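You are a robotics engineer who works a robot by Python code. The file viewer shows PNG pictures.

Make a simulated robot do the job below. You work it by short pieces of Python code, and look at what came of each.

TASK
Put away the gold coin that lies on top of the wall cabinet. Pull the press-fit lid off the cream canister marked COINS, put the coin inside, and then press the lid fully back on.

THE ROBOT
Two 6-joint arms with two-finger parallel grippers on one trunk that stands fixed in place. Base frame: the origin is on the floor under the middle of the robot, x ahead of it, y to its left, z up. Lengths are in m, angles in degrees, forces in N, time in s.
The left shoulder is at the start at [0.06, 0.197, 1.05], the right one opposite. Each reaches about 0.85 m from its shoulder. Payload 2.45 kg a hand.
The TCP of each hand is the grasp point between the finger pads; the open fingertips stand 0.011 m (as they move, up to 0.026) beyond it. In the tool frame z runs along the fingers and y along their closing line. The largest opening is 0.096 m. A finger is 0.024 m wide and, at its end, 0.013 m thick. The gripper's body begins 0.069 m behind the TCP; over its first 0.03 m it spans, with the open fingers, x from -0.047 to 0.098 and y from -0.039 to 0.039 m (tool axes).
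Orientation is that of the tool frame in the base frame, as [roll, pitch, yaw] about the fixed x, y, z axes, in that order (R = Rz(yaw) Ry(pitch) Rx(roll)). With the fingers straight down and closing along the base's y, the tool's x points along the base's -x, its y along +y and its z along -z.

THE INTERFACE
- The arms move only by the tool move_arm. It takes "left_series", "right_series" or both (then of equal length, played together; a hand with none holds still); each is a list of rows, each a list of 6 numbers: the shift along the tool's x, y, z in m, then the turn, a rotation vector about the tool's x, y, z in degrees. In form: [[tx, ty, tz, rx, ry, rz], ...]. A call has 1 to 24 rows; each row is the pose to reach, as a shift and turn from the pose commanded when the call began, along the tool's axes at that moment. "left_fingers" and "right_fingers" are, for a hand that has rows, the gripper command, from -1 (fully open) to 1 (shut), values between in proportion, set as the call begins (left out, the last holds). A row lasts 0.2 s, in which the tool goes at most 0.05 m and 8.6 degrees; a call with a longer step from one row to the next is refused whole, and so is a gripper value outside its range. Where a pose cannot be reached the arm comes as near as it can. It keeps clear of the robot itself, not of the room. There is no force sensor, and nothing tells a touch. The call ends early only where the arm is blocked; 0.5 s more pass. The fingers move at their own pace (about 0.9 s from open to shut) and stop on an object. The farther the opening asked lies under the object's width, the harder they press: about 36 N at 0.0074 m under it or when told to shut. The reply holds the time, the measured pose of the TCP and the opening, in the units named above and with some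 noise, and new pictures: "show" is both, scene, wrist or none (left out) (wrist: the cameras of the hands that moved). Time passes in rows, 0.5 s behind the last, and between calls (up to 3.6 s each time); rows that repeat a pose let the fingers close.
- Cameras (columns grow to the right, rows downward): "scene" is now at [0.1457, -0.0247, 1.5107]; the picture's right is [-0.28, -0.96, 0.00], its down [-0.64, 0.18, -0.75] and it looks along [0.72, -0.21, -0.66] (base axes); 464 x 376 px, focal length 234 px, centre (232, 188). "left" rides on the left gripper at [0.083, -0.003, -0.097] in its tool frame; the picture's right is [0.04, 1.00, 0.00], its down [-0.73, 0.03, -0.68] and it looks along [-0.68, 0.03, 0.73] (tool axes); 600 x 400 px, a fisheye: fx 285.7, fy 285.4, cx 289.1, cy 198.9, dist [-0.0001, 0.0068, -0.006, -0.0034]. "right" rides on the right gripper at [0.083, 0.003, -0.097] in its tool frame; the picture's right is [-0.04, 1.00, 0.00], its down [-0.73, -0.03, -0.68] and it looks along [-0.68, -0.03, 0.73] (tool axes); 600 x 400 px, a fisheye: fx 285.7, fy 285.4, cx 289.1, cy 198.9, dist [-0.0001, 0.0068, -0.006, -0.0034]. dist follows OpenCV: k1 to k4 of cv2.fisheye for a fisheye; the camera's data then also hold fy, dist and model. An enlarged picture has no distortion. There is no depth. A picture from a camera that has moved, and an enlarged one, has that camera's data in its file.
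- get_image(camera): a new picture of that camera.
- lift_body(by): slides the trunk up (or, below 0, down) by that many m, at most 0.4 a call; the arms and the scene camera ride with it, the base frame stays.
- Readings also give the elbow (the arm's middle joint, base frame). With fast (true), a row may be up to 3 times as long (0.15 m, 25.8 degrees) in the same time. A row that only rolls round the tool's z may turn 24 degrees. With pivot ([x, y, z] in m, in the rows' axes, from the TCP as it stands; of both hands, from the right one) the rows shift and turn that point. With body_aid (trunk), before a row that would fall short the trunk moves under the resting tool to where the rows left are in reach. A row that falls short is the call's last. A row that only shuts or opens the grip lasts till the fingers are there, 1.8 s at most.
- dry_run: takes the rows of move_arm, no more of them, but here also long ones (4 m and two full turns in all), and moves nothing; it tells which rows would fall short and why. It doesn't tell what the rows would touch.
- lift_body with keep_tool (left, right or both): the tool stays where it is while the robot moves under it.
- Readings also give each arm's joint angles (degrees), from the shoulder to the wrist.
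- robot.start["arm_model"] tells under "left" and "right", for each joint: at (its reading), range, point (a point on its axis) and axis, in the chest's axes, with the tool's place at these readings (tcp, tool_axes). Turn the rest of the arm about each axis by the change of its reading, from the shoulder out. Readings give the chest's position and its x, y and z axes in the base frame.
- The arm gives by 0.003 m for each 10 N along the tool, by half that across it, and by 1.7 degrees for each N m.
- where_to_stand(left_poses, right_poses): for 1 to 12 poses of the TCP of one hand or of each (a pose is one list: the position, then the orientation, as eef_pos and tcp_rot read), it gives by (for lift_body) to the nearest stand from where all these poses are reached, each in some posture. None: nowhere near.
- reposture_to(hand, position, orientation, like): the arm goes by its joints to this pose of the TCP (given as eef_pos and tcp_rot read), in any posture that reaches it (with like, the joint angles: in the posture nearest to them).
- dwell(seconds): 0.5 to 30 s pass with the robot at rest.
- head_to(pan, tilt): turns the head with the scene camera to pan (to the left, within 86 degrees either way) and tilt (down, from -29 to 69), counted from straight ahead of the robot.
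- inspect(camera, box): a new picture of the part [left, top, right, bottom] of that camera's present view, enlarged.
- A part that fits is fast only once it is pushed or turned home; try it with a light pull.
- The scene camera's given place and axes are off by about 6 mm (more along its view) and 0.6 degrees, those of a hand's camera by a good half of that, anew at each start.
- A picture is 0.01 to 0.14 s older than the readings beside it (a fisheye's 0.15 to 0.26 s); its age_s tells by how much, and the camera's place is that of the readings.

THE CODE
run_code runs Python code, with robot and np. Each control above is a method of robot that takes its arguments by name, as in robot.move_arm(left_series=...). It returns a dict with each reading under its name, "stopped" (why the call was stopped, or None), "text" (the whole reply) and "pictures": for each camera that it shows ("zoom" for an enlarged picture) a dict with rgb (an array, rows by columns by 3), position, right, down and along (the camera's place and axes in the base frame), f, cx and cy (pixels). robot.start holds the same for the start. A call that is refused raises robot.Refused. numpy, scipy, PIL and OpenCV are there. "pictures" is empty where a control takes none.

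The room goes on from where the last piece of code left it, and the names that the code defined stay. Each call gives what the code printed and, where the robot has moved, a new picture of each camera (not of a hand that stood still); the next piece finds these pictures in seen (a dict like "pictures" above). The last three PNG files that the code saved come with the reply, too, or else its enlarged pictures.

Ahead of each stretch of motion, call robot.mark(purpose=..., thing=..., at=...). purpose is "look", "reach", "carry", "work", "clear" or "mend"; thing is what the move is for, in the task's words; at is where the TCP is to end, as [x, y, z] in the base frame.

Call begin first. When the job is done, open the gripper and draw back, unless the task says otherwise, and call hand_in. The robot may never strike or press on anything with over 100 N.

Request:
begin()

```text
The code runs in /workdir/runs/start0.
time_s: 0.0
left_eef_pos: [0.4302, 0.0862, 1.2581]
left_tcp_rot: [-180.0, -0.1, 179.9]
left_finger_gap: 0.096
left_joint angles: [-34.2, 24.2, 0.0, 57.5, -17.4, 109.0, 30.1]
left_elbow: [0.1977, 0.2084, 1.3566]
right_eef_pos: [0.4339, -0.2588, 1.2222]
right_tcp_rot: [-180.0, 0.1, 180.0]
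right_finger_gap: 0.0962
right_joint angles: [-11.7, 11.9, 0.0, 70.6, -20.0, 101.0, 8.4]
right_elbow: [0.1623, -0.287, 1.3583]
trunk travel left (down, up): [-0.525, 0.065]
chest position: [0.0004, 0.0006, 1.0482]
chest axes: [[1.0, -0.0002, -0.0005], [0.0002, 1.0, 0.0], [0.0005, 0.0, 1.0]]
head pan, tilt: [-16.2, 41.4]
at 0 s; pictures: scene, right, left
```

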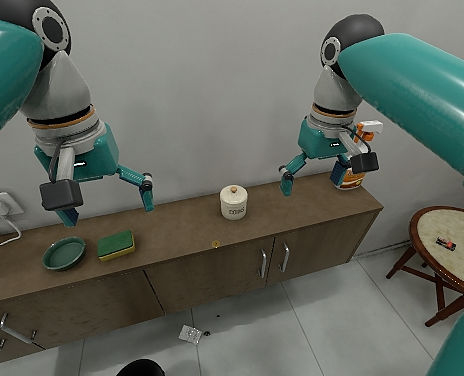

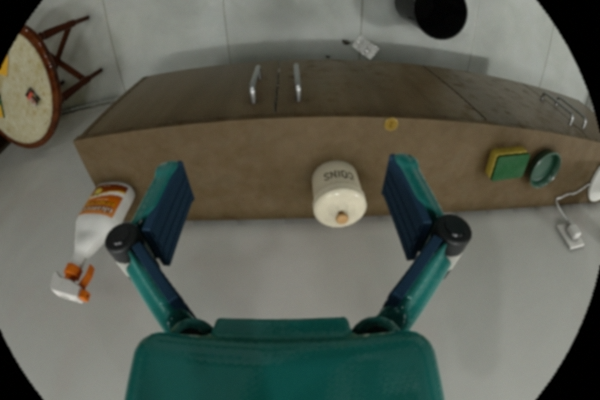

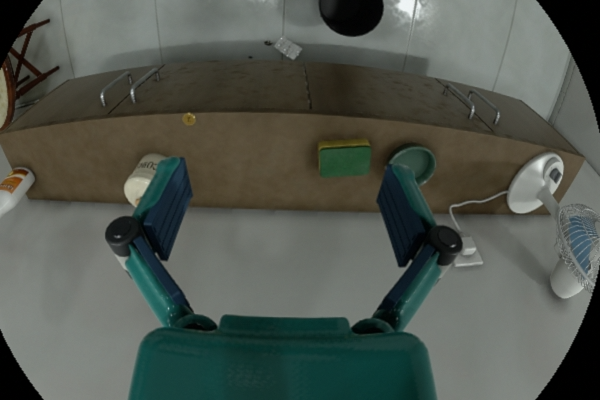

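```python
import json
s=robot.start
for k,v in s.items():
    if k!='pictures' and k!='text': print(k, v)
for c,p in s['pictures'].items():
    print(c,{k:v for k,v in p.items() if k!='rgb'})
z1=robot.inspect(camera='scene',box=[195,175,275,260])
z2=robot.inspect(camera='right',box=[295,105,415,235])
z3=robot.inspect(camera='left',box=[115,100,225,215])
for z in (z1,z2,z3):
    print({k:v for k,v in z['pictures']['zoom'].items() if k!='rgb'}, z['pictures']['zoom']['rgb'].shape)
```

```text
stopped None
time_s 0.0
left_eef_pos [0.4302, 0.0862, 1.2581]
left_tcp_rot [-180.0, -0.1, 179.9]
left_finger_gap 0.096
left_joint angles [-34.2, 24.2, 0.0, 57.5, -17.4, 109.0, 30.1]
left_elbow [0.1977, 0.2084, 1.3566]
right_eef_pos [0.4339, -0.2588, 1.2222]
right_tcp_rot [-180.0, 0.1, 180.0]
right_finger_gap 0.0962
right_joint angles [-11.7, 11.9, 0.0, 70.6, -20.0, 101.0, 8.4]
right_elbow [0.1623, -0.287, 1.3583]
trunk travel left (down, up) [-0.525, 0.065]
chest position [0.0004, 0.0006, 1.0482]
chest axes [[1.0, -0.0002, -0.0005], [0.0002, 1.0, 0.0], [0.0005, 0.0, 1.0]]
head pan, tilt [-16.2, 41.4]
arm_model {'left': {'at': [-34.21, 24.23, 0.0, 57.49, -17.44, 109.01, 30.05], 'range': [[-129.0, 129.0], [-84.0, 118.0], [0.0, 0.0], [2.0, 147.0], [-164.0, 164.0], [-115.0, 115.0], [-172.0, 172.0]], 'point': [[0.0595, 0.143, -0.147], [0.0595, 0.1972, 0.0015], [0.0935, 0.2068, 0.0955], [0.1997, 0.2072, 0.3074], [0.2701, 0.1788, 0.3692], [0.4288, 0.087, 0.4326], [0.4288, 0.087, 0.3626]], 'axis': [[-0.0005, 0.3429, 0.9394], [0.5624, 0.7768, -0.2833], [0.0, 0.0, 0.0], [0.5624, 0.7768, -0.2833], [-0.8182, 0.4733, -0.3265], [0.5008, 0.8656, 0.0], [-0.0007, 0.0005, 1.0]], 'slides': [False, False, False, False, False, False, False], 'tcp': [0.4289, 0.0869, 0.211], 'tool_axes': [[-1.0, 0.0, -0.0007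], [0.0, 1.0, -0.0005], [0.0007, -0.0005, -1.0]]}, 'right': {'at': [-11.68, 11.93, 0.0, 70.56, -20.0, 101.05, 8.43], 'range': [[-129.0, 129.0], [-84.0, 118.0], [0.0, 0.0], [2.0, 147.0], [-164.0, 164.0], [-115.0, 115.0], [-172.0, 172.0]], 'point': [[0.0595, -0.143, -0.147], [0.0595, -0.1972, 0.0015], [0.0797, -0.2269, 0.0953], [0.1611, -0.2872, 0.3096], [0.2451, -0.287, 0.3599], [0.4334, -0.2592, 0.3971], [0.4334, -0.2591, 0.3271]], 'axis': [[0.0005, 0.3429, -0.9394], [-0.2027, 0.9199, 0.3357], [0.0, 0.0, 0.0], [-0.2027, 0.9199, 0.3357], [0.9708, 0.1438, 0.1921], [-0.1465, 0.9892, 0.0001], [0.0006, 0.0002, -1.0]], 'slides': [False, False, False, False, False, False, False], 'tcp': [0.4335, -0.2591, 0.1755], 'tool_axes': [[-1.0, 0.0001, -0.0006], [0.0001, 1.0, 0.0002], [0.0006, 0.0002, -1.0]]}}
scene {'position': array([ 0.1457, -0.0247,  1.5107]), 'right': array([-2.793e-01, -9.602e-01,  1.000e-04]), 'down': array([-0.636 ,  0.1849, -0.7492]), 'along': array([ 0.7194, -0.2094, -0.6623]), 'f': 234.0, 'cx': 232.0, 'cy': 188.0, 'age_s': 0.051}
right {'position': array([ 0.3521, -0.2563,  1.3191]), 'right': array([ 4.030e-02,  9.992e-01, -2.000e-04]), 'down': array([ 0.7345, -0.0295,  0.678 ]), 'along': array([ 0.6775, -0.0275, -0.7351]), 'f': 285.7, 'cx': 289.1, 'cy': 198.9, 'fy': 285.4, 'dist': array([-0.0001,  0.0068, -0.006 , -0.0034]), 'model': 'fisheye', 'age_s': 0.202}
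left {'position': array([0.3474, 0.0829, 1.3542]), 'right': array([-0.0399,  0.9992, -0.0016]), 'down': array([0.7343, 0.0305, 0.6781]), 'along': array([ 0.6776,  0.0258, -0.7349]), 'f': 285.7, 'cx': 289.1, 'cy': 198.9, 'fy': 285.4, 'dist': array([-0.0001,  0.0068, -0.006 , -0.0034]), 'model': 'fisheye', 'age_s': 0.172}
{'position': array([ 0.1457, -0.0247,  1.5107]), 'right': array([-2.793e-01, -9.602e-01,  1.000e-04]), 'down': array([-0.636 ,  0.1849, -0.7492]), 'along': array([ 0.7194, -0.2094, -0.6623]), 'f': 1035.1, 'cx': 218.7, 'cy': 57.5, 'age_s': 0.051} (376, 464, 3)
{'position': array([ 0.3521, -0.2563,  1.3191]), 'right': array([ 4.030e-02,  9.992e-01, -2.000e-04]), 'down': array([ 0.7345, -0.0295,  0.678 ]), 'along': array([ 0.6775, -0.0275, -0.7351]), 'f': 1193.6, 'cx': -5.4, 'cy': 437.4, 'age_s': 0.202} (600, 600, 3)
{'position': array([0.3474, 0.0829, 1.3542]), 'right': array([-0.0399,  0.9992, -0.0016]), 'down': array([0.7343, 0.0305, 0.6781]), 'along': array([ 0.6776,  0.0258, -0.7349]), 'f': 1189.3, 'cx': 871.2, 'cy': 509.4, 'age_s': 0.172} (600, 600, 3)
at 0 s; pictures: 002_zoom.png, 003_zoom.png, 004_zoom.png
```

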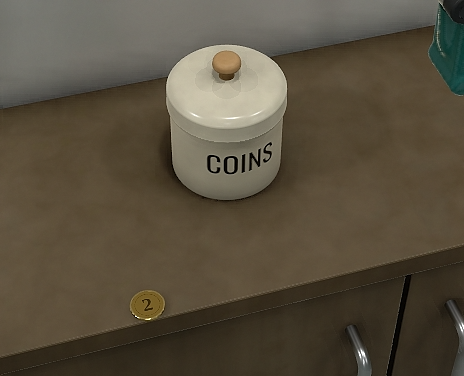

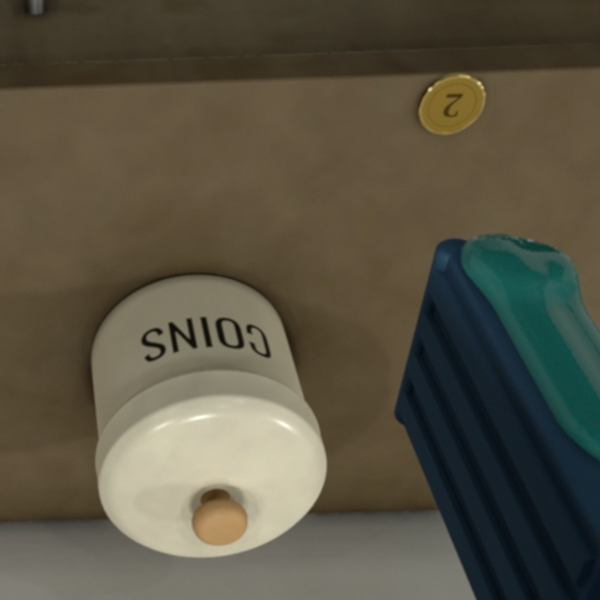

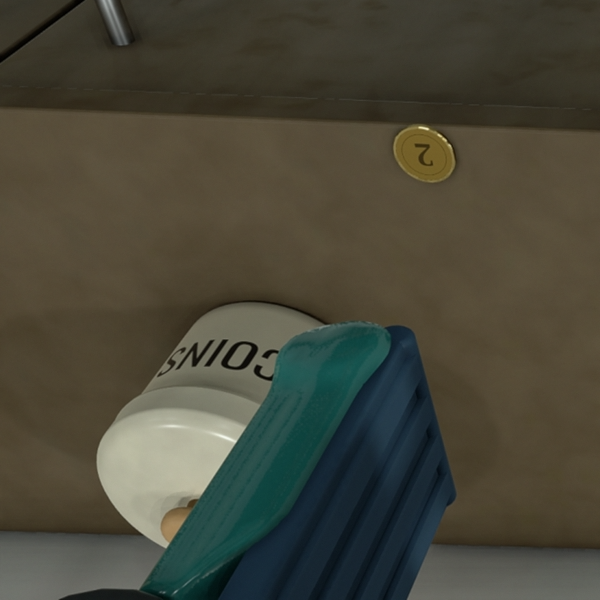

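```python
import cv2
from PIL import Image
from scipy.spatial.transform import Rotation as Rot
from scipy.optimize import least_squares
np.set_printoptions(precision=4,suppress=True)
def ray(p,u,v):
    if p.get('model')=='fisheye':
        K=np.array([[p['f'],0,p['cx']],[0,p['fy'],p['cy']],[0,0,1.]])
        xy=cv2.fisheye.undistortPoints(np.array([[[u,v]]],float),K,np.array(p['dist'],float))[0,0]
    else: xy=((u-p['cx'])/p['f'],(v-p['cy'])/p['f'])
    d=np.array(p['right'])*xy[0]+np.array(p['down'])*xy[1]+np.array(p['along'])
    return np.array(p['position']),d/np.linalg.norm(d)
def proj(p,X):
    X=np.atleast_2d(X)-np.array(p['position'])
    c=np.stack([X@p['right'],X@p['down'],X@p['along']],1)
    if p.get('model')=='fisheye':
        r=np.hypot(c[:,0],c[:,1]);th=np.arctan2(r,c[:,2]);k=p['dist']
        td=th*(1+k[0]*th**2+k[1]*th**4+k[2]*th**6+k[3]*th**8)
        return np.stack([p['cx']+p['f']*td*c[:,0]/r,p['cy']+p['fy']*td*c[:,1]/r],1)
    return np.stack([p['cx']+p['f']*c[:,0]/c[:,2],p['cy']+p['f']*c[:,1]/c[:,2]],1)
def tri(rs):
    A=np.zeros((3,3));b=np.zeros(3)
    for o,d in rs:
        M=np.eye(3)-np.outer(d,d);A+=M;b+=M@o
    X=np.linalg.solve(A,b)
    return X,[round(float(np.linalg.norm(np.cross(X-o,d))),4) for o,d in rs]
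def onz(p,u,v,z):
    o,d=ray(p,u,v);return o+d*(z-o[2])/d[2]
Z1,Z2,Z3=[z['pictures']['zoom'] for z in (z1,z2,z3)]
c=[ray(Z1,147.5,304.5),ray(Z2,452.5,104),ray(Z3,424,153.5)]
print('coin',tri(c),tri(c[1:]),tri(c[:2]))
print('knob',tri([ray(Z1,226.5,62),ray(Z2,220,522)]))
zt=tri(c[1:])[0][2]
for P,pts in ((Z1,[(0,358),(464,245),(0,108),(430,27),(130,305),(165,304),(225,199)]),(Z2,[(0,88),(600,68),(0,520),(430,510),(419,108),(486,100),(195,274)]),(Z3,[(0,108),(600,130),(0,531),(600,548),(393,150),(456,158),(245,302)])):
    print([onz(P,u,v,zt).round(4).tolist() for u,v in pts])
```

```text
coin (array([ 0.574 , -0.093 ,  0.8999]), [0.0042, 0.0019, 0.0032]) (array([ 0.5751, -0.0909,  0.8997]), [0.0015, 0.0015]) (array([ 0.5671, -0.0954,  0.909 ]), [0.0013, 0.0013])
knob (array([ 0.6789, -0.1857,  1.0142]), [0.0002, 0.0002])
[[0.5581, 0.008, 0.8997], [0.5576, -0.3336, 0.8997], [0.7991, -0.0225, 0.8997], [0.7958, -0.4168, 0.8997], [0.575, -0.0849, 0.8997], [0.569, -0.1087, 0.8997], [0.6497, -0.1765, 0.8997]]
[[0.56, -0.2627, 0.8997], [0.561, -0.0395, 0.8997], [0.7961, -0.2715, 0.8997], [0.7975, -0.0537, 0.8997], [0.5745, -0.1035, 0.8997], [0.5722, -0.0788, 0.8997], [0.6478, -0.1832, 0.8997]]
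[[0.5641, -0.2554, 0.8997], [0.5637, -0.0183, 0.8997], [0.8011, -0.3616, 0.8997], [0.8006, -0.0454, 0.8997], [0.5757, -0.1035, 0.8997], [0.5782, -0.0786, 0.8997], [0.6517, -0.1867, 0.8997]]
at 0 s; pictures: none, as the robot has not moved
```

```python
za=robot.inspect(camera='scene',box=[204,232,228,256])['pictures']['zoom']
zb=robot.inspect(camera='right',box=[373,106,409,142])['pictures']['zoom']
zc=robot.inspect(camera='scene',box=[212,180,256,224])['pictures']['zoom']
for z in (za,zb,zc): print({k:v for k,v in z.items() if k!='rgb'}, z['rgb'].shape)
```

```text
{'position': array([ 0.1457, -0.0247,  1.5107]), 'right': array([-0.2793, -0.9602,  0.0001]), 'down': array([-0.636 ,  0.1849, -0.7492]), 'along': array([ 0.7194, -0.2094, -0.6623]), 'f': 3666.1, 'cx': 482.7, 'cy': -689.3, 'age_s': 0.051} (376, 464, 3)
{'position': array([ 0.3521, -0.2563,  1.3191]), 'right': array([ 0.0403,  0.9992, -0.0002]), 'down': array([ 0.7345, -0.0295,  0.678 ]), 'along': array([ 0.6775, -0.0275, -0.7351]), 'f': 2238.3, 'cx': -562.2, 'cy': 935.2, 'age_s': 0.202} (600, 600, 3)
{'position': array([ 0.1457, -0.0247,  1.5107]), 'right': array([-0.2793, -0.9602,  0.0001]), 'down': array([-0.636 ,  0.1849, -0.7492]), 'along': array([ 0.7194, -0.2094, -0.6623]), 'f': 1999.7, 'cx': 214.9, 'cy': 68.4, 'age_s': 0.051} (376, 464, 3)
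at 0 s; pictures: 005_zoom.png, 006_zoom.png, 007_zoom.png
```

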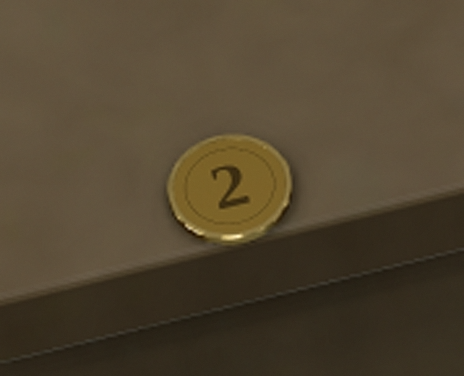

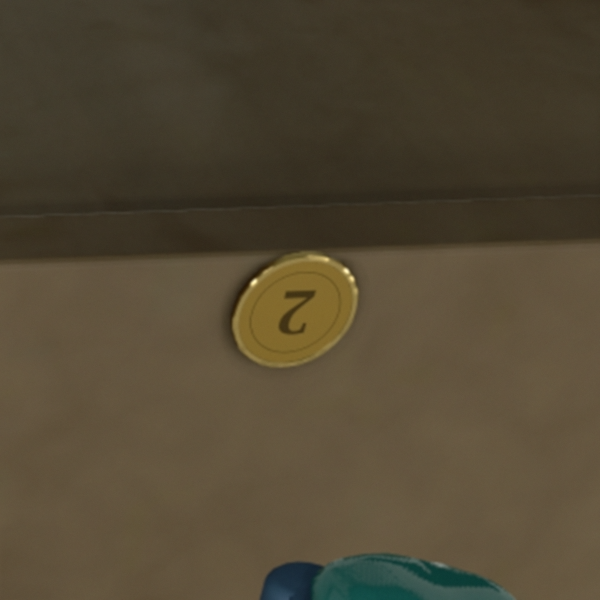

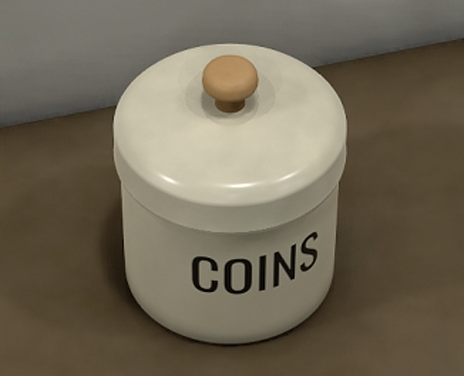

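```python
zd=robot.inspect(camera='right',box=[302,152,378,234])['pictures']['zoom']
def up(p,name,k=2,box=None,grid=True):
    im=p['rgb']
    if box is None: box=(0,0,im.shape[1],im.shape[0])
    a=np.ascontiguousarray(im[box[1]:box[3],box[0]:box[2]]).astype(np.uint8)
    a=cv2.resize(a,None,fx=k,fy=k,interpolation=cv2.INTER_CUBIC)
    Image.fromarray(a).save(name);return a
up(zc,'a.png',2);up(zd,'b.png',1.5)
print({k:v for k,v in zd.items() if k!='rgb'})
```

```text
{'position': array([ 0.3521, -0.2563,  1.3191]), 'right': array([ 0.0403,  0.9992, -0.0002]), 'down': array([ 0.7345, -0.0295,  0.678 ]), 'along': array([ 0.6775, -0.0275, -0.7351]), 'f': 2005.2, 'cx': -70.9, 'cy': 343.5, 'age_s': 0.202}
at 0 s; pictures: a.png, b.png
```

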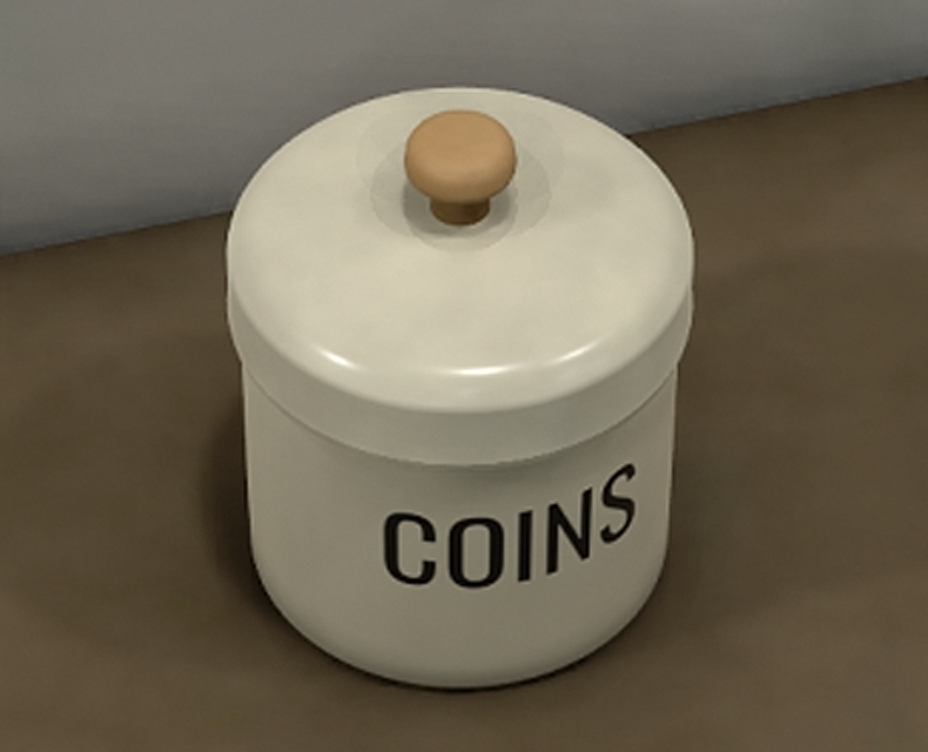

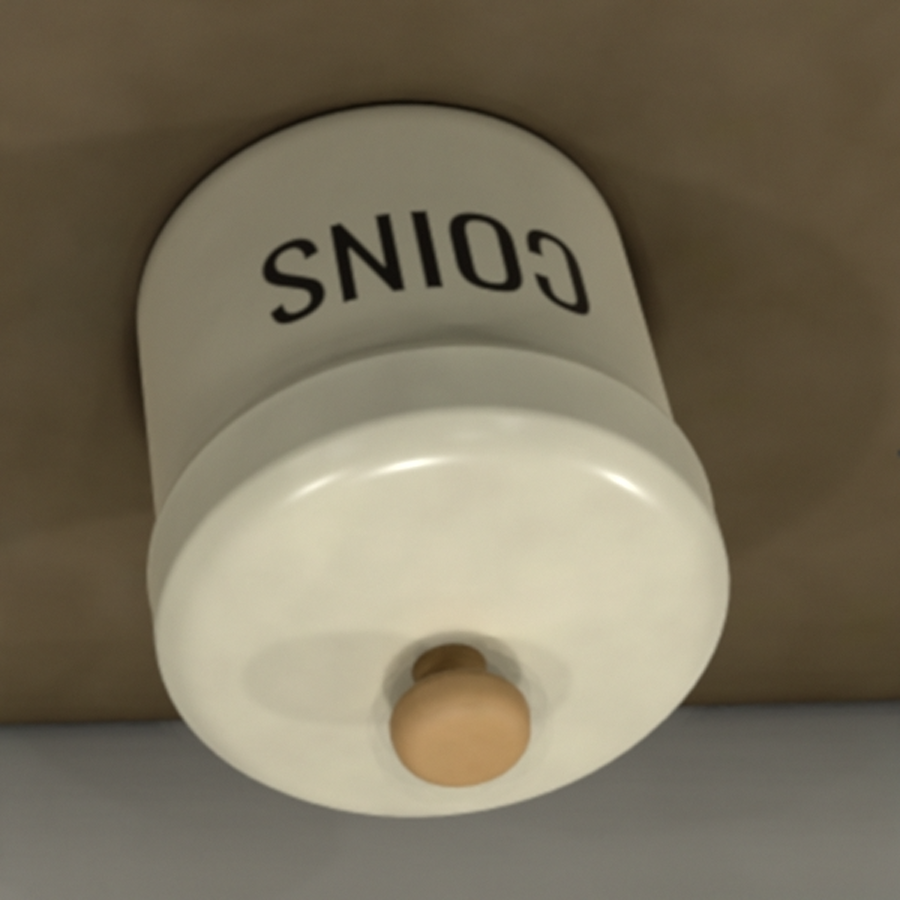

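```python
def linedist(p,u,v,cx,cy):
    o,d=ray(p,u,v);n=np.array([-d[1],d[0]]);n/=np.linalg.norm(n)
    return abs(n@(np.array([cx,cy])-o[:2]))
def raxis(p,u,v,cx,cy):
    o,d=ray(p,u,v);t=((np.array([cx,cy])-o[:2])@d[:2])/(d[:2]@d[:2]);return o+d*t
D={'s':dict(p=zc,k=2,sil=[(243,380),(247,460),(252,550),(677,380),(673,460),(668,540)],bot=[(275,608),(330,657),(400,683),(460,688),(520,681),(590,652),(645,602)],
 sb=[(243,362),(280,410),(340,444),(400,460),(460,465),(540,455),(620,424),(670,378)],st=[(260,325),(320,380),(400,407),(460,412),(540,403),(620,368),(675,310)],ls=[(227,280),(694,275)],kn=(460,156),kw=[(404,158),(516,158)],stem=(460,224),sw=[(431,208),(490,208)]),
 'r':dict(p=zd,k=1.5,sil=[(138,340),(146,430),(154,505),(622,240),(645,325),(668,408)],bot=[(160,238),(220,167),(300,123),(400,103),(480,115),(550,150),(600,198)],
 sb=[(170,485),(230,424),(300,379),(380,352),(460,343),(550,355),(630,387),(680,432)],st=[(190,532),(260,467),(350,424),(460,406),(560,418),(650,455),(700,503)],ls=[(148,585),(720,530)],kn=(460,728),kw=[(390,730),(531,722)],stem=(452,644),sw=[(413,672),(487,665)])}
for key,d in D.items():
    p=d['p'];k=d['k'];f=lambda q:((q[0]+.5)/k-.5,(q[1]+.5)/k-.5)
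    def res(x):
        cx,cy,Rb,Rl,zs,zt_=x;r=[]
        r+=[linedist(p,*f(q),cx,cy)-Rb for q in d['sil']]
        r+=[linedist(p,*f(q),cx,cy)-Rl for q in d['ls']]
        r+=[np.hypot(*(onz(p,*f(q),0.8985+0.002)[:2]-[cx,cy]))-(Rb-0.001) for q in d['bot']]
        r+=[np.hypot(*(onz(p,*f(q),zs)[:2]-[cx,cy]))-Rl for q in d['sb']]
        r+=[np.hypot(*(onz(p,*f(q),zt_)[:2]-[cx,cy]))-Rl for q in d['st']]
        return r
    o=least_squares(res,[.69,-.185,.042,.044,.97,.985]);print(key,o.x,np.abs(o.fun).max())
    cx,cy=o.x[:2]
    print(' knob',raxis(p,*f(d['kn']),cx,cy),[linedist(p,*f(q),cx,cy) for q in d['kw']],[linedist(p,*f(q),cx,cy) for q in d['sw']],raxis(p,*f(d['stem']),cx-0.0055,cy))
```

```text
s [ 0.6881 -0.1886  0.0432  0.0453  0.9674  0.9821] 0.0011022618940265752
 knob [ 0.6881 -0.1885  1.0051] [np.float64(0.010821567108596362), np.float64(0.010447854748259601)] [np.float64(0.005689799562299505), np.float64(0.005641782832405438)] [ 0.6831 -0.187   0.9924]
r [ 0.6893 -0.184   0.0429  0.045   0.9674  0.9819] 0.00044018796458263065
 knob [ 0.6893 -0.1838  1.0047] [np.float64(0.010217172019858754), np.float64(0.010778456858850032)] [np.float64(0.005267142695886703), np.float64(0.0060505009084553625)] [ 0.6838 -0.1838  0.9921]
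at 0 s; pictures: none, as the robot has not moved
```

```python
AM=s['arm_model'];CH=np.array(s['chest position'])
def fk(h,q,ch=None):
    m=AM[h];ch=CH if ch is None else ch
    R=np.eye(3);t=np.zeros(3);pts=[]
    for i in range(7):
        p=np.array(m['point'][i]);pts.append(R@p+t+ch)
        a=np.array(m['axis'][i])
        if np.linalg.norm(a)<.5: continue
        Ri=Rot.from_rotvec(a/np.linalg.norm(a)*np.radians(q[i]-m['at'][i])).as_matrix()
        t=R@(p-Ri@p)+t;R=R@Ri
    return R@np.array(m['tcp'])+t+ch,R@np.array(m['tool_axes']).T,pts
def ik(h,P,Rm,q0,ch=None):
    idx=[0,1,3,4,5,6];rg=np.array(AM[h]['range'])[idx]
    def f(x):
        q=np.zeros(7);q[idx]=x;p,R,_=fk(h,q,ch)
        return np.r_[(p-P)*5,Rot.from_matrix(R.T@Rm).as_rotvec()]
    o=least_squares(f,np.clip(np.array(q0,float)[idx],rg[:,0]+.01,rg[:,1]-.01),bounds=(rg[:,0],rg[:,1]),x_scale=50)
    q=np.zeros(7);q[idx]=o.x;return q,np.linalg.norm(o.fun)
def ori(yaw,tilt,cam):
    # fingers lean 'tilt' deg from straight down toward heading 'yaw'; cam=-1: camera on near/low side, +1: far/top side
    a=np.radians(yaw);t=np.radians(tilt);h=np.array([np.cos(a),np.sin(a),0]);up_=np.array([0,0,1.])
    z=h*np.sin(t)-up_*np.cos(t);x=cam*(h*np.cos(t)+up_*np.sin(t));return np.stack([x,np.cross(z,x),z],1)
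def rpy(R): return Rot.from_matrix(R).as_euler('xyz',degrees=True)
def Rof(e): return Rot.from_euler('xyz',e,degrees=True).as_matrix()
rng=np.random.default_rng(0)
def allik(h,P,Rm):
    out=[]
    for k in range(14):
        q0=np.array(AM[h]['at']);q0[4:]=rng.uniform(-150,150,3)*[1,.7,1]
        q,e=ik(h,P,Rm,q0)
        if e<2e-3 and not any(np.abs(q-o).max()<3 for o in out): out.append(q)
    return [o.round(0).tolist() for o in out]
C=np.array([0.689,-0.185]);
for yaw in (-40,-50,-60):
    print('hold',yaw,allik('left',np.r_[C,0.938],ori(yaw,75,1)))
for yaw,cam in ((0,1),(-30,1),(0,-1),(-30,-1)):
    print('coinL',yaw,cam,allik('left',np.array([.575,-.091,.925]),ori(yaw,0,cam)))
for t in (35,40,45):
    R=ori(-30,t,1);print('drop',t,allik('left',np.r_[C,0.98]-R[:,2]*.024,R))
for t in (12,16,20,25):
    R=ori(0,t,-1);print('knob',t,allik('right',np.r_[C,1.005]-R[:,2]*.018,R),allik('right',np.r_[C,1.045]-R[:,2]*.018,R))
zf=robot.inspect(camera='left',box=[360,140,480,280])['pictures']['zoom']
zg=robot.inspect(camera='scene',box=[20,100,170,240])['pictures']['zoom']
zh=robot.inspect(camera='scene',box=[270,90,390,210])['pictures']['zoom']
```

```text
hold -40 [[-24.0, 69.0, 0.0, 78.0, 164.0, 31.0, -7.0]]
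hold -50 [[-21.0, 70.0, 0.0, 73.0, 135.0, 29.0, 15.0], [-21.0, 70.0, 0.0, 73.0, -45.0, -29.0, -165.0]]
hold -60 [[-18.0, 72.0, 0.0, 65.0, 105.0, 32.0, 38.0], [-18.0, 72.0, 0.0, 65.0, -75.0, -32.0, -142.0]]
coinL 0 1 [[-31.0, 70.0, 0.0, 46.0, 162.0, -75.0, 37.0], [-31.0, 70.0, 0.0, 46.0, -18.0, 75.0, -143.0]]
coinL -30 1 [[-31.0, 70.0, 0.0, 46.0, 162.0, -75.0, 7.0]]
coinL 0 -1 [[-31.0, 70.0, 0.0, 46.0, 162.0, -75.0, -143.0], [-31.0, 70.0, 0.0, 46.0, -18.0, 75.0, 37.0]]
coinL -30 -1 [[-31.0, 70.0, 0.0, 46.0, -18.0, 75.0, 7.0]]
drop 35 [[-34.0, 71.0, 0.0, 38.0, -22.0, 48.0, -170.0], [-34.0, 71.0, 0.0, 38.0, 158.0, -48.0, 10.0]]
drop 40 [[-34.0, 66.0, 0.0, 51.0, 152.0, -36.0, 16.0], [-33.0, 66.0, 0.0, 51.0, -28.0, 36.0, -164.0]]
drop 45 [[-33.0, 63.0, 0.0, 60.0, -36.0, 26.0, -155.0], [-33.0, 63.0, 0.0, 60.0, 144.0, -26.0, 25.0]]
knob 12 [[-7.0, 56.0, 0.0, 38.0, -22.0, 77.0, 9.0], [-7.0, 56.0, 0.0, 38.0, 158.0, -77.0, -171.0]] [[-9.0, 61.0, 0.0, 19.0, -21.0, 90.0, 5.0]]
knob 16 [[-8.0, 51.0, 0.0, 50.0, -23.0, 67.0, 11.0], [-8.0, 51.0, 0.0, 50.0, 157.0, -67.0, -169.0]] [[-9.0, 51.0, 0.0, 40.0, -22.0, 76.0, 9.0], [-9.0, 51.0, 0.0, 40.0, 158.0, -76.0, -171.0]]
knob 20 [[-8.0, 47.0, 0.0, 58.0, -25.0, 59.0, 14.0]] [[-9.0, 46.0, 0.0, 51.0, -24.0, 66.0, 12.0], [-9.0, 46.0, 0.0, 51.0, 156.0, -66.0, -168.0]]
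knob 25 [[-8.0, 43.0, 0.0, 68.0, 151.0, -50.0, -162.0], [-8.0, 43.0, 0.0, 68.0, -29.0, 50.0, 18.0]] [[-9.0, 42.0, 0.0, 62.0, -27.0, 56.0, 15.0], [-9.0, 42.0, 0.0, 62.0, 153.0, -56.0, -164.0]]
at 0 s; pictures: 009_zoom.png, 010_zoom.png, 011_zoom.png
```

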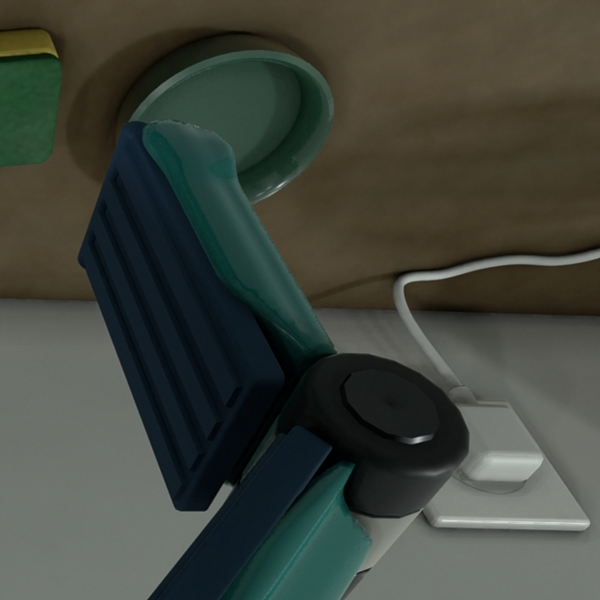

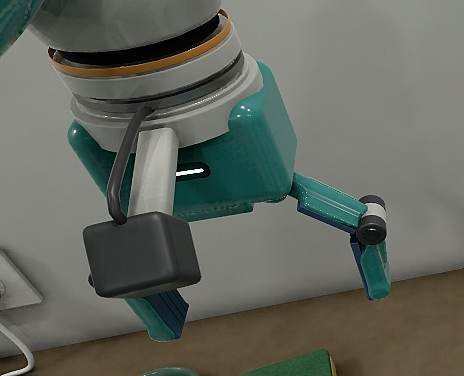

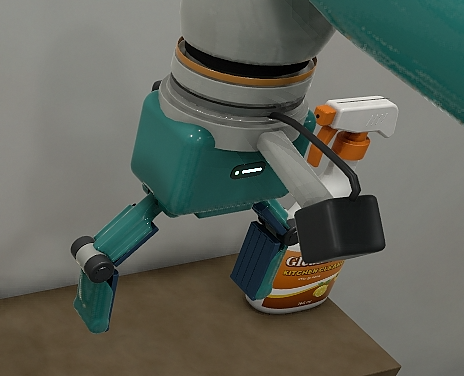

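```python
def pose(r,h): return np.array(r[h+'_eef_pos']),Rof(r[h+'_tcp_rot'])
def intool(p,u,v,P,R,axis,val):
    o,d=ray(p,u,v);o=R.T@(o-P);d=R.T@d;return o+d*(val-o[axis])/d[axis]
P,R=pose(s,'left')
for q in [(125,125),(80,262),(180,510),(258,385)]: print(intool(zf,*q,P,R,1,0.048))
for q in [(395,400),(470,430),(232,150),(145,122)]: print(intool(zf,*q,P,R,0,0.012))
L=s['pictures']['left']
for q in [(370,328),(447,240),(120,232),(195,324),(140,340),(425,345),(222,317),(345,319)]: print(q,intool(L,*q,P,R,0,0.014),intool(L,*q,P,R,2,-0.069))
print(R.T@(L['position']-P))
P,R=pose(s,'right');print(R.T@(s['pictures']['right']['position']-P))
zi=robot.inspect(camera='left',box=[95,135,215,275])['pictures']['zoom']
zj=robot.inspect(camera='right',box=[365,135,485,275])['pictures']['zoom']
zk=robot.inspect(camera='right',box=[95,135,215,275])['pictures']['zoom']
```

```text
[0.0062 0.048  0.0136]
[-0.0179  0.048   0.0127]
[-0.0141  0.048  -0.0321]
[ 0.0087  0.048  -0.0328]
[ 0.012   0.0581 -0.0369]
[ 0.012   0.0634 -0.0402]
[0.012  0.0559 0.001 ]
[0.012  0.0468 0.0062]
(370, 328) [ 0.014   0.0203 -0.0696] [ 0.0123  0.0209 -0.069 ]
(447, 240) [ 0.014   0.0549 -0.0401] [ 0.0497  0.0247 -0.069 ]
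(120, 232) [ 0.014  -0.0587 -0.0408] [ 0.0492 -0.0304 -0.069 ]
(195, 324) [ 0.014  -0.0247 -0.0696] [ 0.0124 -0.0252 -0.069 ]
(140, 340) [ 0.014  -0.0388 -0.0764] [-0.0123 -0.0523 -0.069 ]
(425, 345) [ 0.014   0.0351 -0.0762] [-0.0111  0.0491 -0.069 ]
(222, 317) [ 0.014  -0.0179 -0.0669] [ 0.019  -0.0168 -0.069 ]
(345, 319) [ 0.014   0.0139 -0.0667] [ 0.0195  0.0125 -0.069 ]
[ 0.083  -0.0034 -0.096 ]
[ 0.0816  0.0025 -0.097 ]
at 0 s; pictures: 012_zoom.png, 013_zoom.png, 014_zoom.png
```

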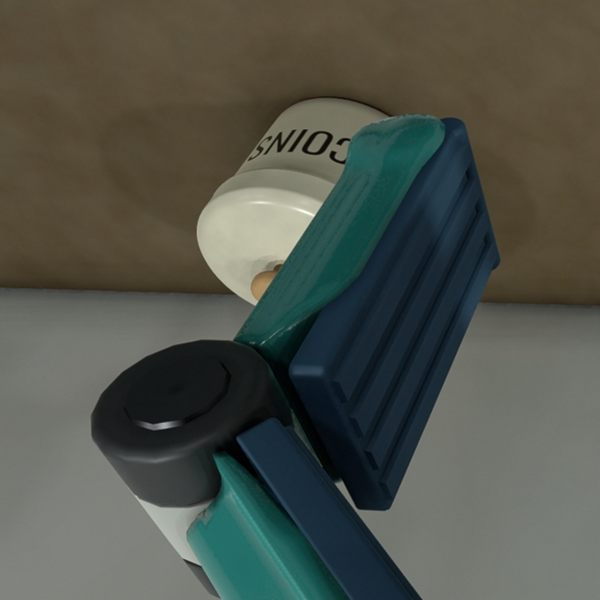

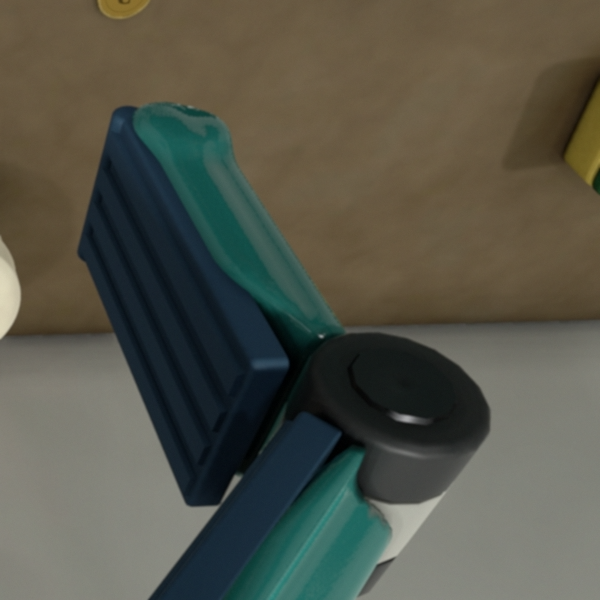

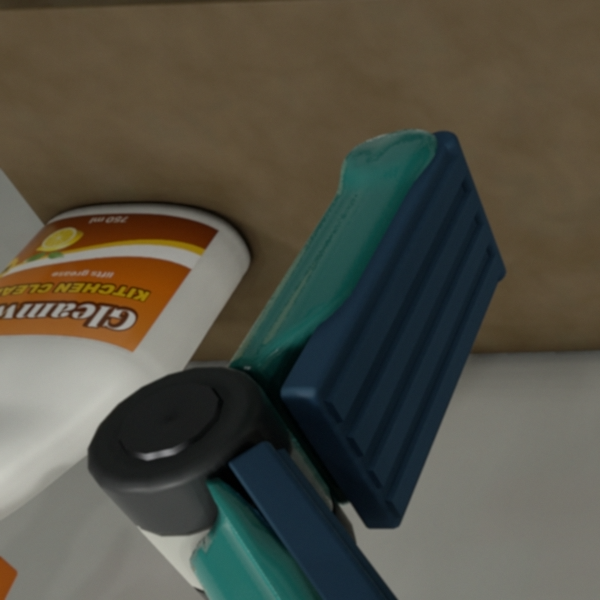

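```python
def camR(p): return np.stack([p['right'],p['down'],p['along']],1)
NOM={}
for h,sg in (('left',-1),('right',1)):
    P,R=pose(s,h);p=s['pictures'][h]
    U,_,Vt=np.linalg.svd(R.T@camR(p));NOM[h]=(np.array([0.083,0.003*sg,-0.097]),U@Vt);print(h,NOM[h][1].T)
r_=robot.get_image(camera='left');print(r_.keys(),r_['text'])
obs={'left':[(zf,1,[(123,122),(78,262),(178,511),(256,387)]),(zi,-1,[(462,120),(500,263),(388,510),(324,378)])],
     'right':[(zj,1,[(116,108),(78,255),(187,505),(254,368)]),(zk,-1,[(455,133),(506,276),(398,527),(313,400)])]}
def resid(x):
    r=[];w,zb_,zt_=x[12:15]
    for i,h in enumerate(('left','right')):
        t=NOM[h][0]+x[6*i:6*i+3];Rc=NOM[h][1]@Rot.from_rotvec(x[6*i+3:6*i+6]).as_matrix()
        for z,sg,pts in obs[h]:
            X=np.array([[w,sg*.048,zt_],[-w,sg*.048,zt_],[-w,sg*.048,zb_],[w,sg*.048,zb_]])
            c=(X-t)@Rc;uv=c[:,:2]/c[:,2:]*z['f']+[z['cx'],z['cy']]
            r+=list(((uv-np.array(pts))/3).ravel())
        r+=list(x[6*i:6*i+3]/.003)+list(x[6*i+3:6*i+6]/np.radians(.35))
    r+=[(w-.0118)/.0005,(zt_-.0107)/.0005]
    return r
o=least_squares(resid,np.r_[np.zeros(12),.012,-.034,.011],x_scale=.001)
print(o.x[:3],np.degrees(o.x[3:6]),o.x[6:9],np.degrees(o.x[9:12]),o.x[12:]);print(np.array(o.fun).round(1))
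CAL={h:(o.x[6*i:6*i+3].copy(),o.x[6*i+3:6*i+6].copy()) for i,h in enumerate(('left','right'))}
def fix(p,h):
    q=dict(p);Rc=camR(p);Rt=Rc@NOM[h][1].T
    q['position']=np.array(p['position'])+Rt@CAL[h][0];Rn=Rc@Rot.from_rotvec(CAL[h][1]).as_matrix()
    q['right'],q['down'],q['along']=Rn.T;return q
print('coin',tri([ray(fix(Z2,'right'),452.5,104),ray(fix(Z3,'left'),424,153.5)]))
print('knob',tri([ray(Z1,226.5,65),ray(fix(zd,'right'),460/1.5,728/1.5)]))
```

```text
left [[ 0.0416  0.9991  0.0017]
 [-0.7331  0.0317 -0.6794]
 [-0.6789  0.027   0.7338]]
right [[-0.0403  0.9992  0.0003]
 [-0.7357 -0.0295 -0.6767]
 [-0.6762 -0.0275  0.7362]]
dict_keys(['stopped', 'text', 'taken', 'pictures']) taken
[0.0007 0.0009 0.0019] [0.5718 0.1088 0.0158] [-0.0023  0.0014  0.0031] [0.4351 0.106  0.0469] [ 0.0114 -0.0321  0.0106]
[ 2.2  0.9  1.8 -1.9 -1.1  1.9 -1.9 -1.3 -1.   0.3 -1.9 -1.9  1.1  2.1
  1.1 -0.6  0.2  0.3  0.6  1.6  0.3  0.   0.8  0.3  1.8 -2.  -0.6  2.1
 -1.5 -0.6 -1.2  0.7 -1.6 -1.8  0.8  2.3  1.5 -1.4 -0.8  0.5  1.   1.2
  0.3  0.1 -0.8 -0.3]
coin (array([ 0.5714, -0.0892,  0.8964]), [0.0003, 0.0003])
knob (array([ 0.6748, -0.1847,  1.0139]), [0.0008, 0.0008])
at 0 s; pictures: none, as the robot has not moved
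```

```python
from scipy.spatial.transform import Slerp
def campose(h,n=8):
    Ps=[];Rs=[]
    for i in range(n):
        p=robot.get_image(camera=h)['pictures'][h];U,_,Vt=np.linalg.svd(camR(p)@NOM[h][1].T);Rt=U@Vt
        Ps.append(np.array(p['position'])-Rt@NOM[h][0]);Rs.append(Rt)
    return np.array(Ps),Rot.from_matrix(Rs)
for h in ('left','right'):
    Ps,Rs=campose(h,4);print(h,Ps,Rs.as_euler('xyz',degrees=True))
def handpts(gap):
    pts=[]
    a=gap/2;ky=a+.009;kz=-.070+np.sqrt(.046**2-(ky-.022)**2)
    for sg in (1,-1):
        for x in (-.012,.012):
            for y in (a,a+.013):
                for z in (kz+.05,kz+.03,kz+.01): pts.append((x,sg*y,z))
        for x in (-.018,0,.018): pts+=[(x,sg*(ky+.011),kz),(x,sg*(ky+.008),kz+.008)]
        for x in (-.03,0,.03):
            for z in (-.072,-.1,-.12): pts.append((x,sg*.045,z))
        for x,z in ((.098,-.083),(.068,-.111),(.118,-.105),(.088,-.133),(.083,-.097)):
            for y in (.022,.011,0): pts.append((x,sg*y,z))
    for z in (-.1,-.125,-.15,-.18,-.22,-.26):
        for an in np.arange(0,360,30): pts.append((.05*np.cos(np.radians(an)),.05*np.sin(np.radians(an)),z))
    return np.array(pts)
from scipy.spatial.distance import cdist
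def world(P,R,gap): return handpts(gap)@R.T+P
def clear_(W,zt=0.899):
    m=W[:,0]>0.55;tb=(W[m,2].min()-zt) if m.any() else 9
    r=np.hypot(*(W[:,:2]-C).T);can=np.hypot(np.maximum(r-.045,0),np.maximum(W[:,2]-.992,0)).min()
    return round(tb,3),round(.798-W[:,0].max(),3),round(can,3)
def rows(cur,poses):
    P0,R0=cur
    return [np.r_[R0.T@(P-P0),np.degrees(Rot.from_matrix(R0.T@R).as_rotvec())].tolist() for P,R in poses]
def steps(cur,poses):
    L=[cur]+list(poses)
    return max(np.linalg.norm(b[0]-a[0]) for a,b in zip(L,L[1:])),max(np.degrees(Rot.from_matrix(a[1].T@b[1]).magnitude()) for a,b in zip(L,L[1:]))
def ease(n,a=.25):
    t=(np.arange(n)+.5)/n;v=np.minimum(1,np.minimum(t/a,(1-t)/a));u=np.cumsum(v);return u/u[-1]
def bez(pts,u):
    pts=[np.array(p,float) for p in pts]
    while len(pts)>1: pts=[a*(1-u)+b*u for a,b in zip(pts,pts[1:])]
    return pts[0]
def gcmd(g): return float(1-2*g/.096)
CUR={'left':(np.array([0.4300,0.0865,1.2578]),ori(0,0,-1)),'right':(np.array([0.4339,-0.2589,1.2222]),ori(0,0,-1))}
C=np.array([0.688,-0.185])
RH=ori(-60,76,1);PH=np.r_[C,0.938]-RH[:,2]*.004
RK=ori(30,22,-1);PK=np.r_[C,1.004]-RK[:,2]*.018
PH0=PH-RH[:,2]*.08;PK0=PK-RK[:,2]*.04
qH0,e=ik('left',PH0,RH,[-18,72,0,65,105,32,38]);print(qH0,e)
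qK0,e=ik('right',PK0,RK,s['right_joint angles']);print(qK0,e)
print('total turn',np.degrees(Rot.from_matrix(CUR['left'][1].T@RH).magnitude()))
n=22;U=ease(n,.18)
sl=Slerp([0,1],Rot.from_matrix([CUR['left'][1],RH]));sr=Slerp([0,1],Rot.from_matrix([CUR['right'][1],RK]))
PL=[(bez([CUR['left'][0],[.52,.04,1.17],PH0-RH[:,2]*.07+[0,0,.02],PH0],u),sl(u).as_matrix()) for u in U]
PR=[(bez([CUR['right'][0],[.55,-.25,1.17],PK0-RK[:,2]*.04,PK0],u),sr(u).as_matrix()) for u in U]
def check(PL,PR,gl,gr,ql,qr):
    for (a,b) in zip(PL,PR):
        ql,e1=ik('left',*a,ql);qr,e2=ik('right',*b,qr);A=world(*a,gl);B=world(*b,gr)
        print(a[0].round(3),ql[[0,1,3,4,5,6]].round(0),round(e1,3),clear_(A),'|',qr[[0,1,3,4,5,6]].round(0),round(e2,3),clear_(B),round(cdist(A,B).min(),3))
check(PL,PR,.096,.045,s['left_joint angles'],s['right_joint angles'])
print(steps(CUR['left'],PL),steps(CUR['right'],PR))
print('final',cdist(world(PH,RH,.086),world(PK,RK,.045)).min(),clear_(world(PH,RH,.086)))
print(robot.dry_run(left_series=rows(CUR['left'],PL),right_series=rows(CUR['right'],PR))['text'])
```

```text
left [[0.4302 0.0858 1.2571]
 [0.4302 0.0858 1.2571]
 [0.4302 0.0858 1.2571]
 [0.4302 0.0858 1.2571]] [[180.   -0.1 179.9]
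 [180.   -0.1 179.9]
 [180.   -0.1 179.9]
 [180.   -0.1 179.9]]
right [[ 0.4353 -0.2593  1.2222]
 [ 0.4353 -0.2593  1.2222]
 [ 0.4353 -0.2593  1.2222]
 [ 0.4353 -0.2593  1.2222]] [[-180.     0.1 -180. ]
 [-180.     0.1 -180. ]
 [-180.     0.1 -180. ]
 [-180.     0.1 -180. ]]
[-12.3826  59.2525   0.      87.6713 112.4734  39.3514  24.5477] 2.574499582885718e-11
[ -3.6988  42.2634   0.      56.7385 -10.5373  62.8427 -26.323 ] 4.024393174978714e-09
total turn 133.59208722139618
[0.432 0.086 1.256] [-34.  25.  57. -17. 109.  31.] 0.0 (9, np.float64(0.315), np.float64(0.376)) | [-11.  12.  71. -20. 100.   8.] 0.0 (9, np.float64(0.312), np.float64(0.284)) 0.228
[0.438 0.082 1.25 ] [-33.  26.  57. -15. 108.  32.] 0.0 (9, np.float64(0.305), np.float64(0.367)) | [-11.  13.  70. -20. 100.   7.] 0.0 (9, np.float64(0.305), np.float64(0.277)) 0.226
[0.447 0.077 1.24 ] [-31.  27.  56. -12. 106.  35.] 0.0 (9, np.float64(0.29), np.float64(0.353)) | [-11.  14.  69. -20.  98.   6.] 0.0 (9, np.float64(0.295), np.float64(0.265)) 0.221
[0.46  0.069 1.225] [-28.  29.  56.  -8. 104.  39.] 0.0 (9, np.float64(0.27), np.float64(0.332)) | [-10.  17.  68. -20.  96.   4.] 0.0 (9, np.float64(0.28), np.float64(0.248)) 0.214
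[0.475 0.059 1.207] [-25.  30.  57.  -3. 100.  43.] 0.0 (9, np.float64(0.25), np.float64(0.307)) | [ -9.  19.  66. -19.  94.   2.] 0.0 (9, np.float64(0.263), np.float64(0.229)) 0.207
[0.49  0.049 1.189] [-23.  32.  58.   1.  96.  46.] 0.0 (np.float64(0.38), np.float64(0.23), np.float64(0.283)) | [ -9.  21.  65. -19.  92.   1.] 0.0 (np.float64(0.389), np.float64(0.248), np.float64(0.211)) 0.194
[0.505 0.038 1.169] [-21.  34.  60.   6.  91.  50.] 0.0 (np.float64(0.314), np.float64(0.214), np.float64(0.258)) | [ -8.  24.  63. -19.  90.  -1.] 0.0 (np.float64(0.349), np.float64(0.232), np.float64(0.193)) 0.182
[0.519 0.027 1.149] [-18.  35.  62.  10.  86.  52.] 0.0 (np.float64(0.253), np.float64(0.201), np.float64(0.232)) | [ -8.  26.  62. -18.  88.  -3.] 0.0 (np.float64(0.241), np.float64(0.218), np.float64(0.176)) 0.17
[0.533 0.015 1.129] [-17.  37.  64.  15.  81.  55.] 0.0 (np.float64(0.234), np.float64(0.191), np.float64(0.208)) | [ -8.  28.  60. -18.  86.  -5.] 0.0 (np.float64(0.228), np.float64(0.204), np.float64(0.159)) 0.159
[0.546 0.003 1.109] [-15.  39.  67.  20.  75.  56.] 0.0 (np.float64(0.214), np.float64(0.183), np.float64(0.183)) | [ -7.  30.  59. -17.  84.  -7.] 0.0 (np.float64(0.218), np.float64(0.19), np.float64(0.143)) 0.149
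[ 0.56  -0.009  1.089] [-13.  40.  69.  25.  69.  57.] 0.0 (np.float64(0.194), np.float64(0.171), np.float64(0.16)) | [ -7.  32.  57. -17.  82.  -9.] 0.0 (np.float64(0.208), np.float64(0.178), np.float64(0.128)) 0.137
[ 0.572 -0.022  1.07 ] [-12.  42.  72.  31.  64.  58.] 0.0 (np.float64(0.174), np.float64(0.158), np.float64(0.138)) | [ -7.  34.  56. -16.  80. -10.] 0.0 (np.float64(0.198), np.float64(0.166), np.float64(0.115)) 0.126
[ 0.584 -0.034  1.051] [-11.  44.  74.  37.  58.  57.] 0.0 (np.float64(0.155), np.float64(0.146), np.float64(0.118)) | [ -6.  36.  55. -16.  78. -12.] 0.0 (np.float64(0.188), np.float64(0.154), np.float64(0.103)) 0.117
[ 0.596 -0.046  1.033] [-10.  46.  77.  44.  53.  55.] 0.0 (np.float64(0.103), np.float64(0.136), np.float64(0.1)) | [ -6.  38.  54. -15.  76. -14.] 0.0 (np.float64(0.178), np.float64(0.141), np.float64(0.091)) 0.11
[ 0.606 -0.059  1.016] [-10.  49.  79.  53.  48.  52.] 0.0 (np.float64(0.084), np.float64(0.128), np.float64(0.084)) | [ -6.  39.  54. -14.  74. -16.] 0.0 (np.float64(0.169), np.float64(0.129), np.float64(0.079)) 0.104
[ 0.616 -0.071  1.001] [-10.  51.  81.  63.  44.  48.] 0.0 (np.float64(0.072), np.float64(0.119), np.float64(0.069)) | [ -5.  41.  53. -14.  72. -18.] 0.0 (np.float64(0.161), np.float64(0.119), np.float64(0.069)) 0.099
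[ 0.625 -0.082  0.987] [-10.  53.  83.  74.  41.  43.] 0.0 (np.float64(0.061), np.float64(0.11), np.float64(0.057)) | [ -5.  41.  53. -13.  70. -20.] 0.0 (np.float64(0.152), np.float64(0.11), np.float64(0.06)) 0.096
[ 0.634 -0.093  0.976] [-10.  55.  85.  86.  40.  37.] 0.0 (np.float64(0.053), np.float64(0.103), np.float64(0.049)) | [ -5.  42.  54. -12.  68. -22.] 0.0 (np.float64(0.145), np.float64(0.103), np.float64(0.052)) 0.094
[ 0.64  -0.103  0.967] [-11.  57.  86.  98.  39.  31.] 0.0 (np.float64(0.049), np.float64(0.098), np.float64(0.044)) | [ -4.  42.  55. -12.  66. -24.] 0.0 (np.float64(0.138), np.float64(0.098), np.float64(0.045)) 0.087
[ 0.644 -0.109  0.962] [-12.  58.  87. 106.  39.  27.] 0.0 (np.float64(0.041), np.float64(0.094), np.float64(0.041)) | [ -4.  42.  56. -11.  64. -25.] 0.0 (np.float64(0.134), np.float64(0.095), np.float64(0.041)) 0.08
[ 0.647 -0.113  0.959] [-12.  59.  88. 111.  39.  25.] 0.0 (np.float64(0.036), np.float64(0.092), np.float64(0.04)) | [ -4.  42.  57. -11.  63. -26.] 0.0 (np.float64(0.132), np.float64(0.094), np.float64(0.039)) 0.076
[ 0.647 -0.114  0.958] [-12.  59.  88. 112.  39.  25.] 0.0 (np.float64(0.035), np.float64(0.092), np.float64(0.039)) | [ -4.  42.  57. -11.  63. -26.] 0.0 (np.float64(0.131), np.float64(0.093), np.float64(0.038)) 0.075
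(np.float64(0.02721768552200348), np.float64(7.405160489875839)) (np.float64(0.021094115633457526), np.float64(2.0538446820860603))
final 0.01855601999964403 (np.float64(0.016), np.float64(0.055), np.float64(0.0))
every row is in reach
at 0 s; pictures: scene
```

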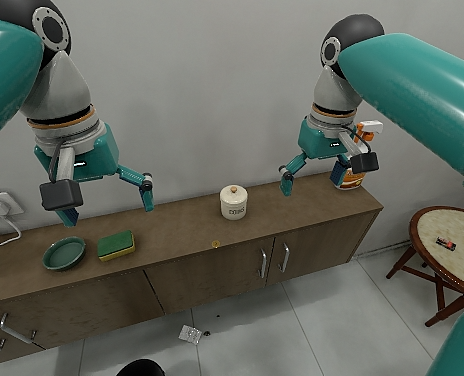

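```python
LOG=[]
def go(L=None,R=None,gl=None,gr=None,show='none'):
    kw={}
    if L is not None:
        kw['left_series']=rows(CUR['left'],L)
        if gl is not None: kw['left_fingers']=gl
    if R is not None:
        kw['right_series']=rows(CUR['right'],R)
        if gr is not None: kw['right_fingers']=gr
    r=robot.move_arm(show=show,**kw)
    if L is not None: CUR['left']=L[-1]
    if R is not None: CUR['right']=R[-1]
    LOG.append((dict(CUR),r))
    print('stopped',r['stopped'],'t',r['time_s'],'chest',r.get('chest position'))
    for h in ('left','right'):
        P,Rm=pose(r,h);print(h,P,'err',(P-CUR[h][0])*1000,'rot',np.degrees(Rot.from_matrix(Rm@CUR[h][1].T).as_rotvec()).round(2),'gap',r[h+'_finger_gap'],r[h+'_joint angles'])
    return r
robot.mark(purpose='reach',thing='cream canister marked COINS (left hand) and its lid (right hand)',at=PH.round(4).tolist())
r=go(PL,PR,gl=-1,gr=gcmd(.045));print(r['text'])
```

```text
stopped None t 5.6 chest [0.0005, 0.0006, 1.0482]
left [ 0.6477 -0.1138  0.9603] err [0.4524 0.6147 1.9786] rot [0.09 0.05 0.2 ] gap 0.096 [-12.5, 58.6, 0.0, 88.2, 112.7, 39.1, 24.5]
right [ 0.6694 -0.1967  1.0601] err [ 0.2163 -0.8364  2.3233] rot [-0.21 -0.01  0.03] gap 0.0454 [-4.0, 42.0, 0.0, 56.7, -10.8, 63.1, -26.2]
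time_s: 5.6
left_eef_pos: [0.6477, -0.1138, 0.9603]
left_tcp_rot: [180.0, -75.9, -59.8]
left_finger_gap: 0.096
left_joint angles: [-12.5, 58.6, 0.0, 88.2, 112.7, 39.1, 24.5]
left_elbow: [0.3549, 0.1818, 1.2094]
right_eef_pos: [0.6694, -0.1967, 1.0601]
right_tcp_rot: [-179.8, 21.9, -149.9]
right_finger_gap: 0.0454
right_joint angles: [-4.0, 42.0, 0.0, 56.7, -10.8, 63.1, -26.2]
right_elbow: [0.3121, -0.26, 1.2649]
left joints allow a turn about the tool's z of: [190.0, -140.0]
right joints allow a turn about the tool's z of: [190.0, -140.0]
trunk travel left (down, up): [-0.525, 0.065]
chest position: [0.0005, 0.0006, 1.0482]
chest axes: [[1.0, -0.0001, -0.0007], [0.0001, 1.0, 0.0], [0.0007, 0.0, 1.0]]
head pan, tilt: [-16.2, 41.4]
at 6 s; pictures: scene, right, left
```

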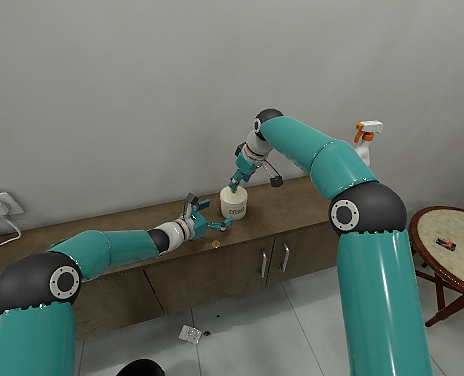

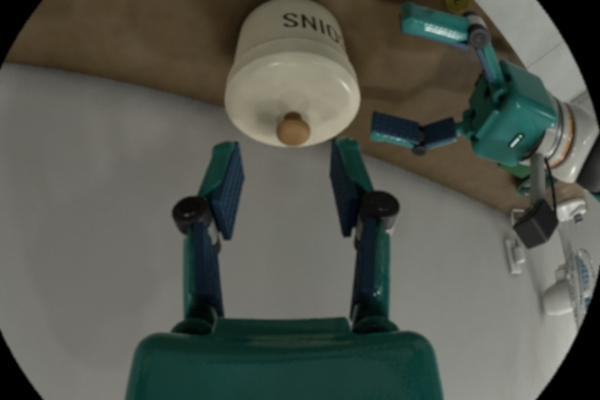

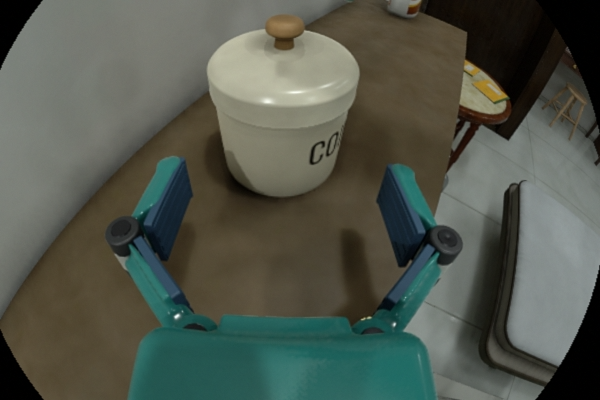

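```python
def insp(c,box): return robot.inspect(camera=c,box=box)['pictures']['zoom']
l1=insp('left',[185,5,385,205]);r1=insp('right',[210,0,375,160])
up(l1,'a.png',1.5);up(r1,'b.png',1.5)
for z in (l1,r1): print({k:v for k,v in z.items() if k!='rgb'},z['rgb'].shape)
```

```text
{'position': array([ 0.6126, -0.0487,  1.0636]), 'right': array([-0.8595, -0.5097,  0.0389]), 'down': array([-0.4457,  0.7098, -0.5456]), 'along': array([ 0.2505, -0.4862, -0.8372]), 'f': 683.8, 'cx': 313.5, 'cy': 584.5, 'age_s': 0.191} (600, 600, 3)
{'position': array([ 0.5697, -0.251 ,  1.1171]), 'right': array([-0.4683,  0.8835,  0.0105]), 'down': array([0.3825, 0.192 , 0.9037]), 'along': array([ 0.7964,  0.4273, -0.4279]), 'f': 818.9, 'cx': 286.9, 'cy': 712.0, 'age_s': 0.221} (600, 600, 3)
at 6 s; pictures: a.png, b.png
```

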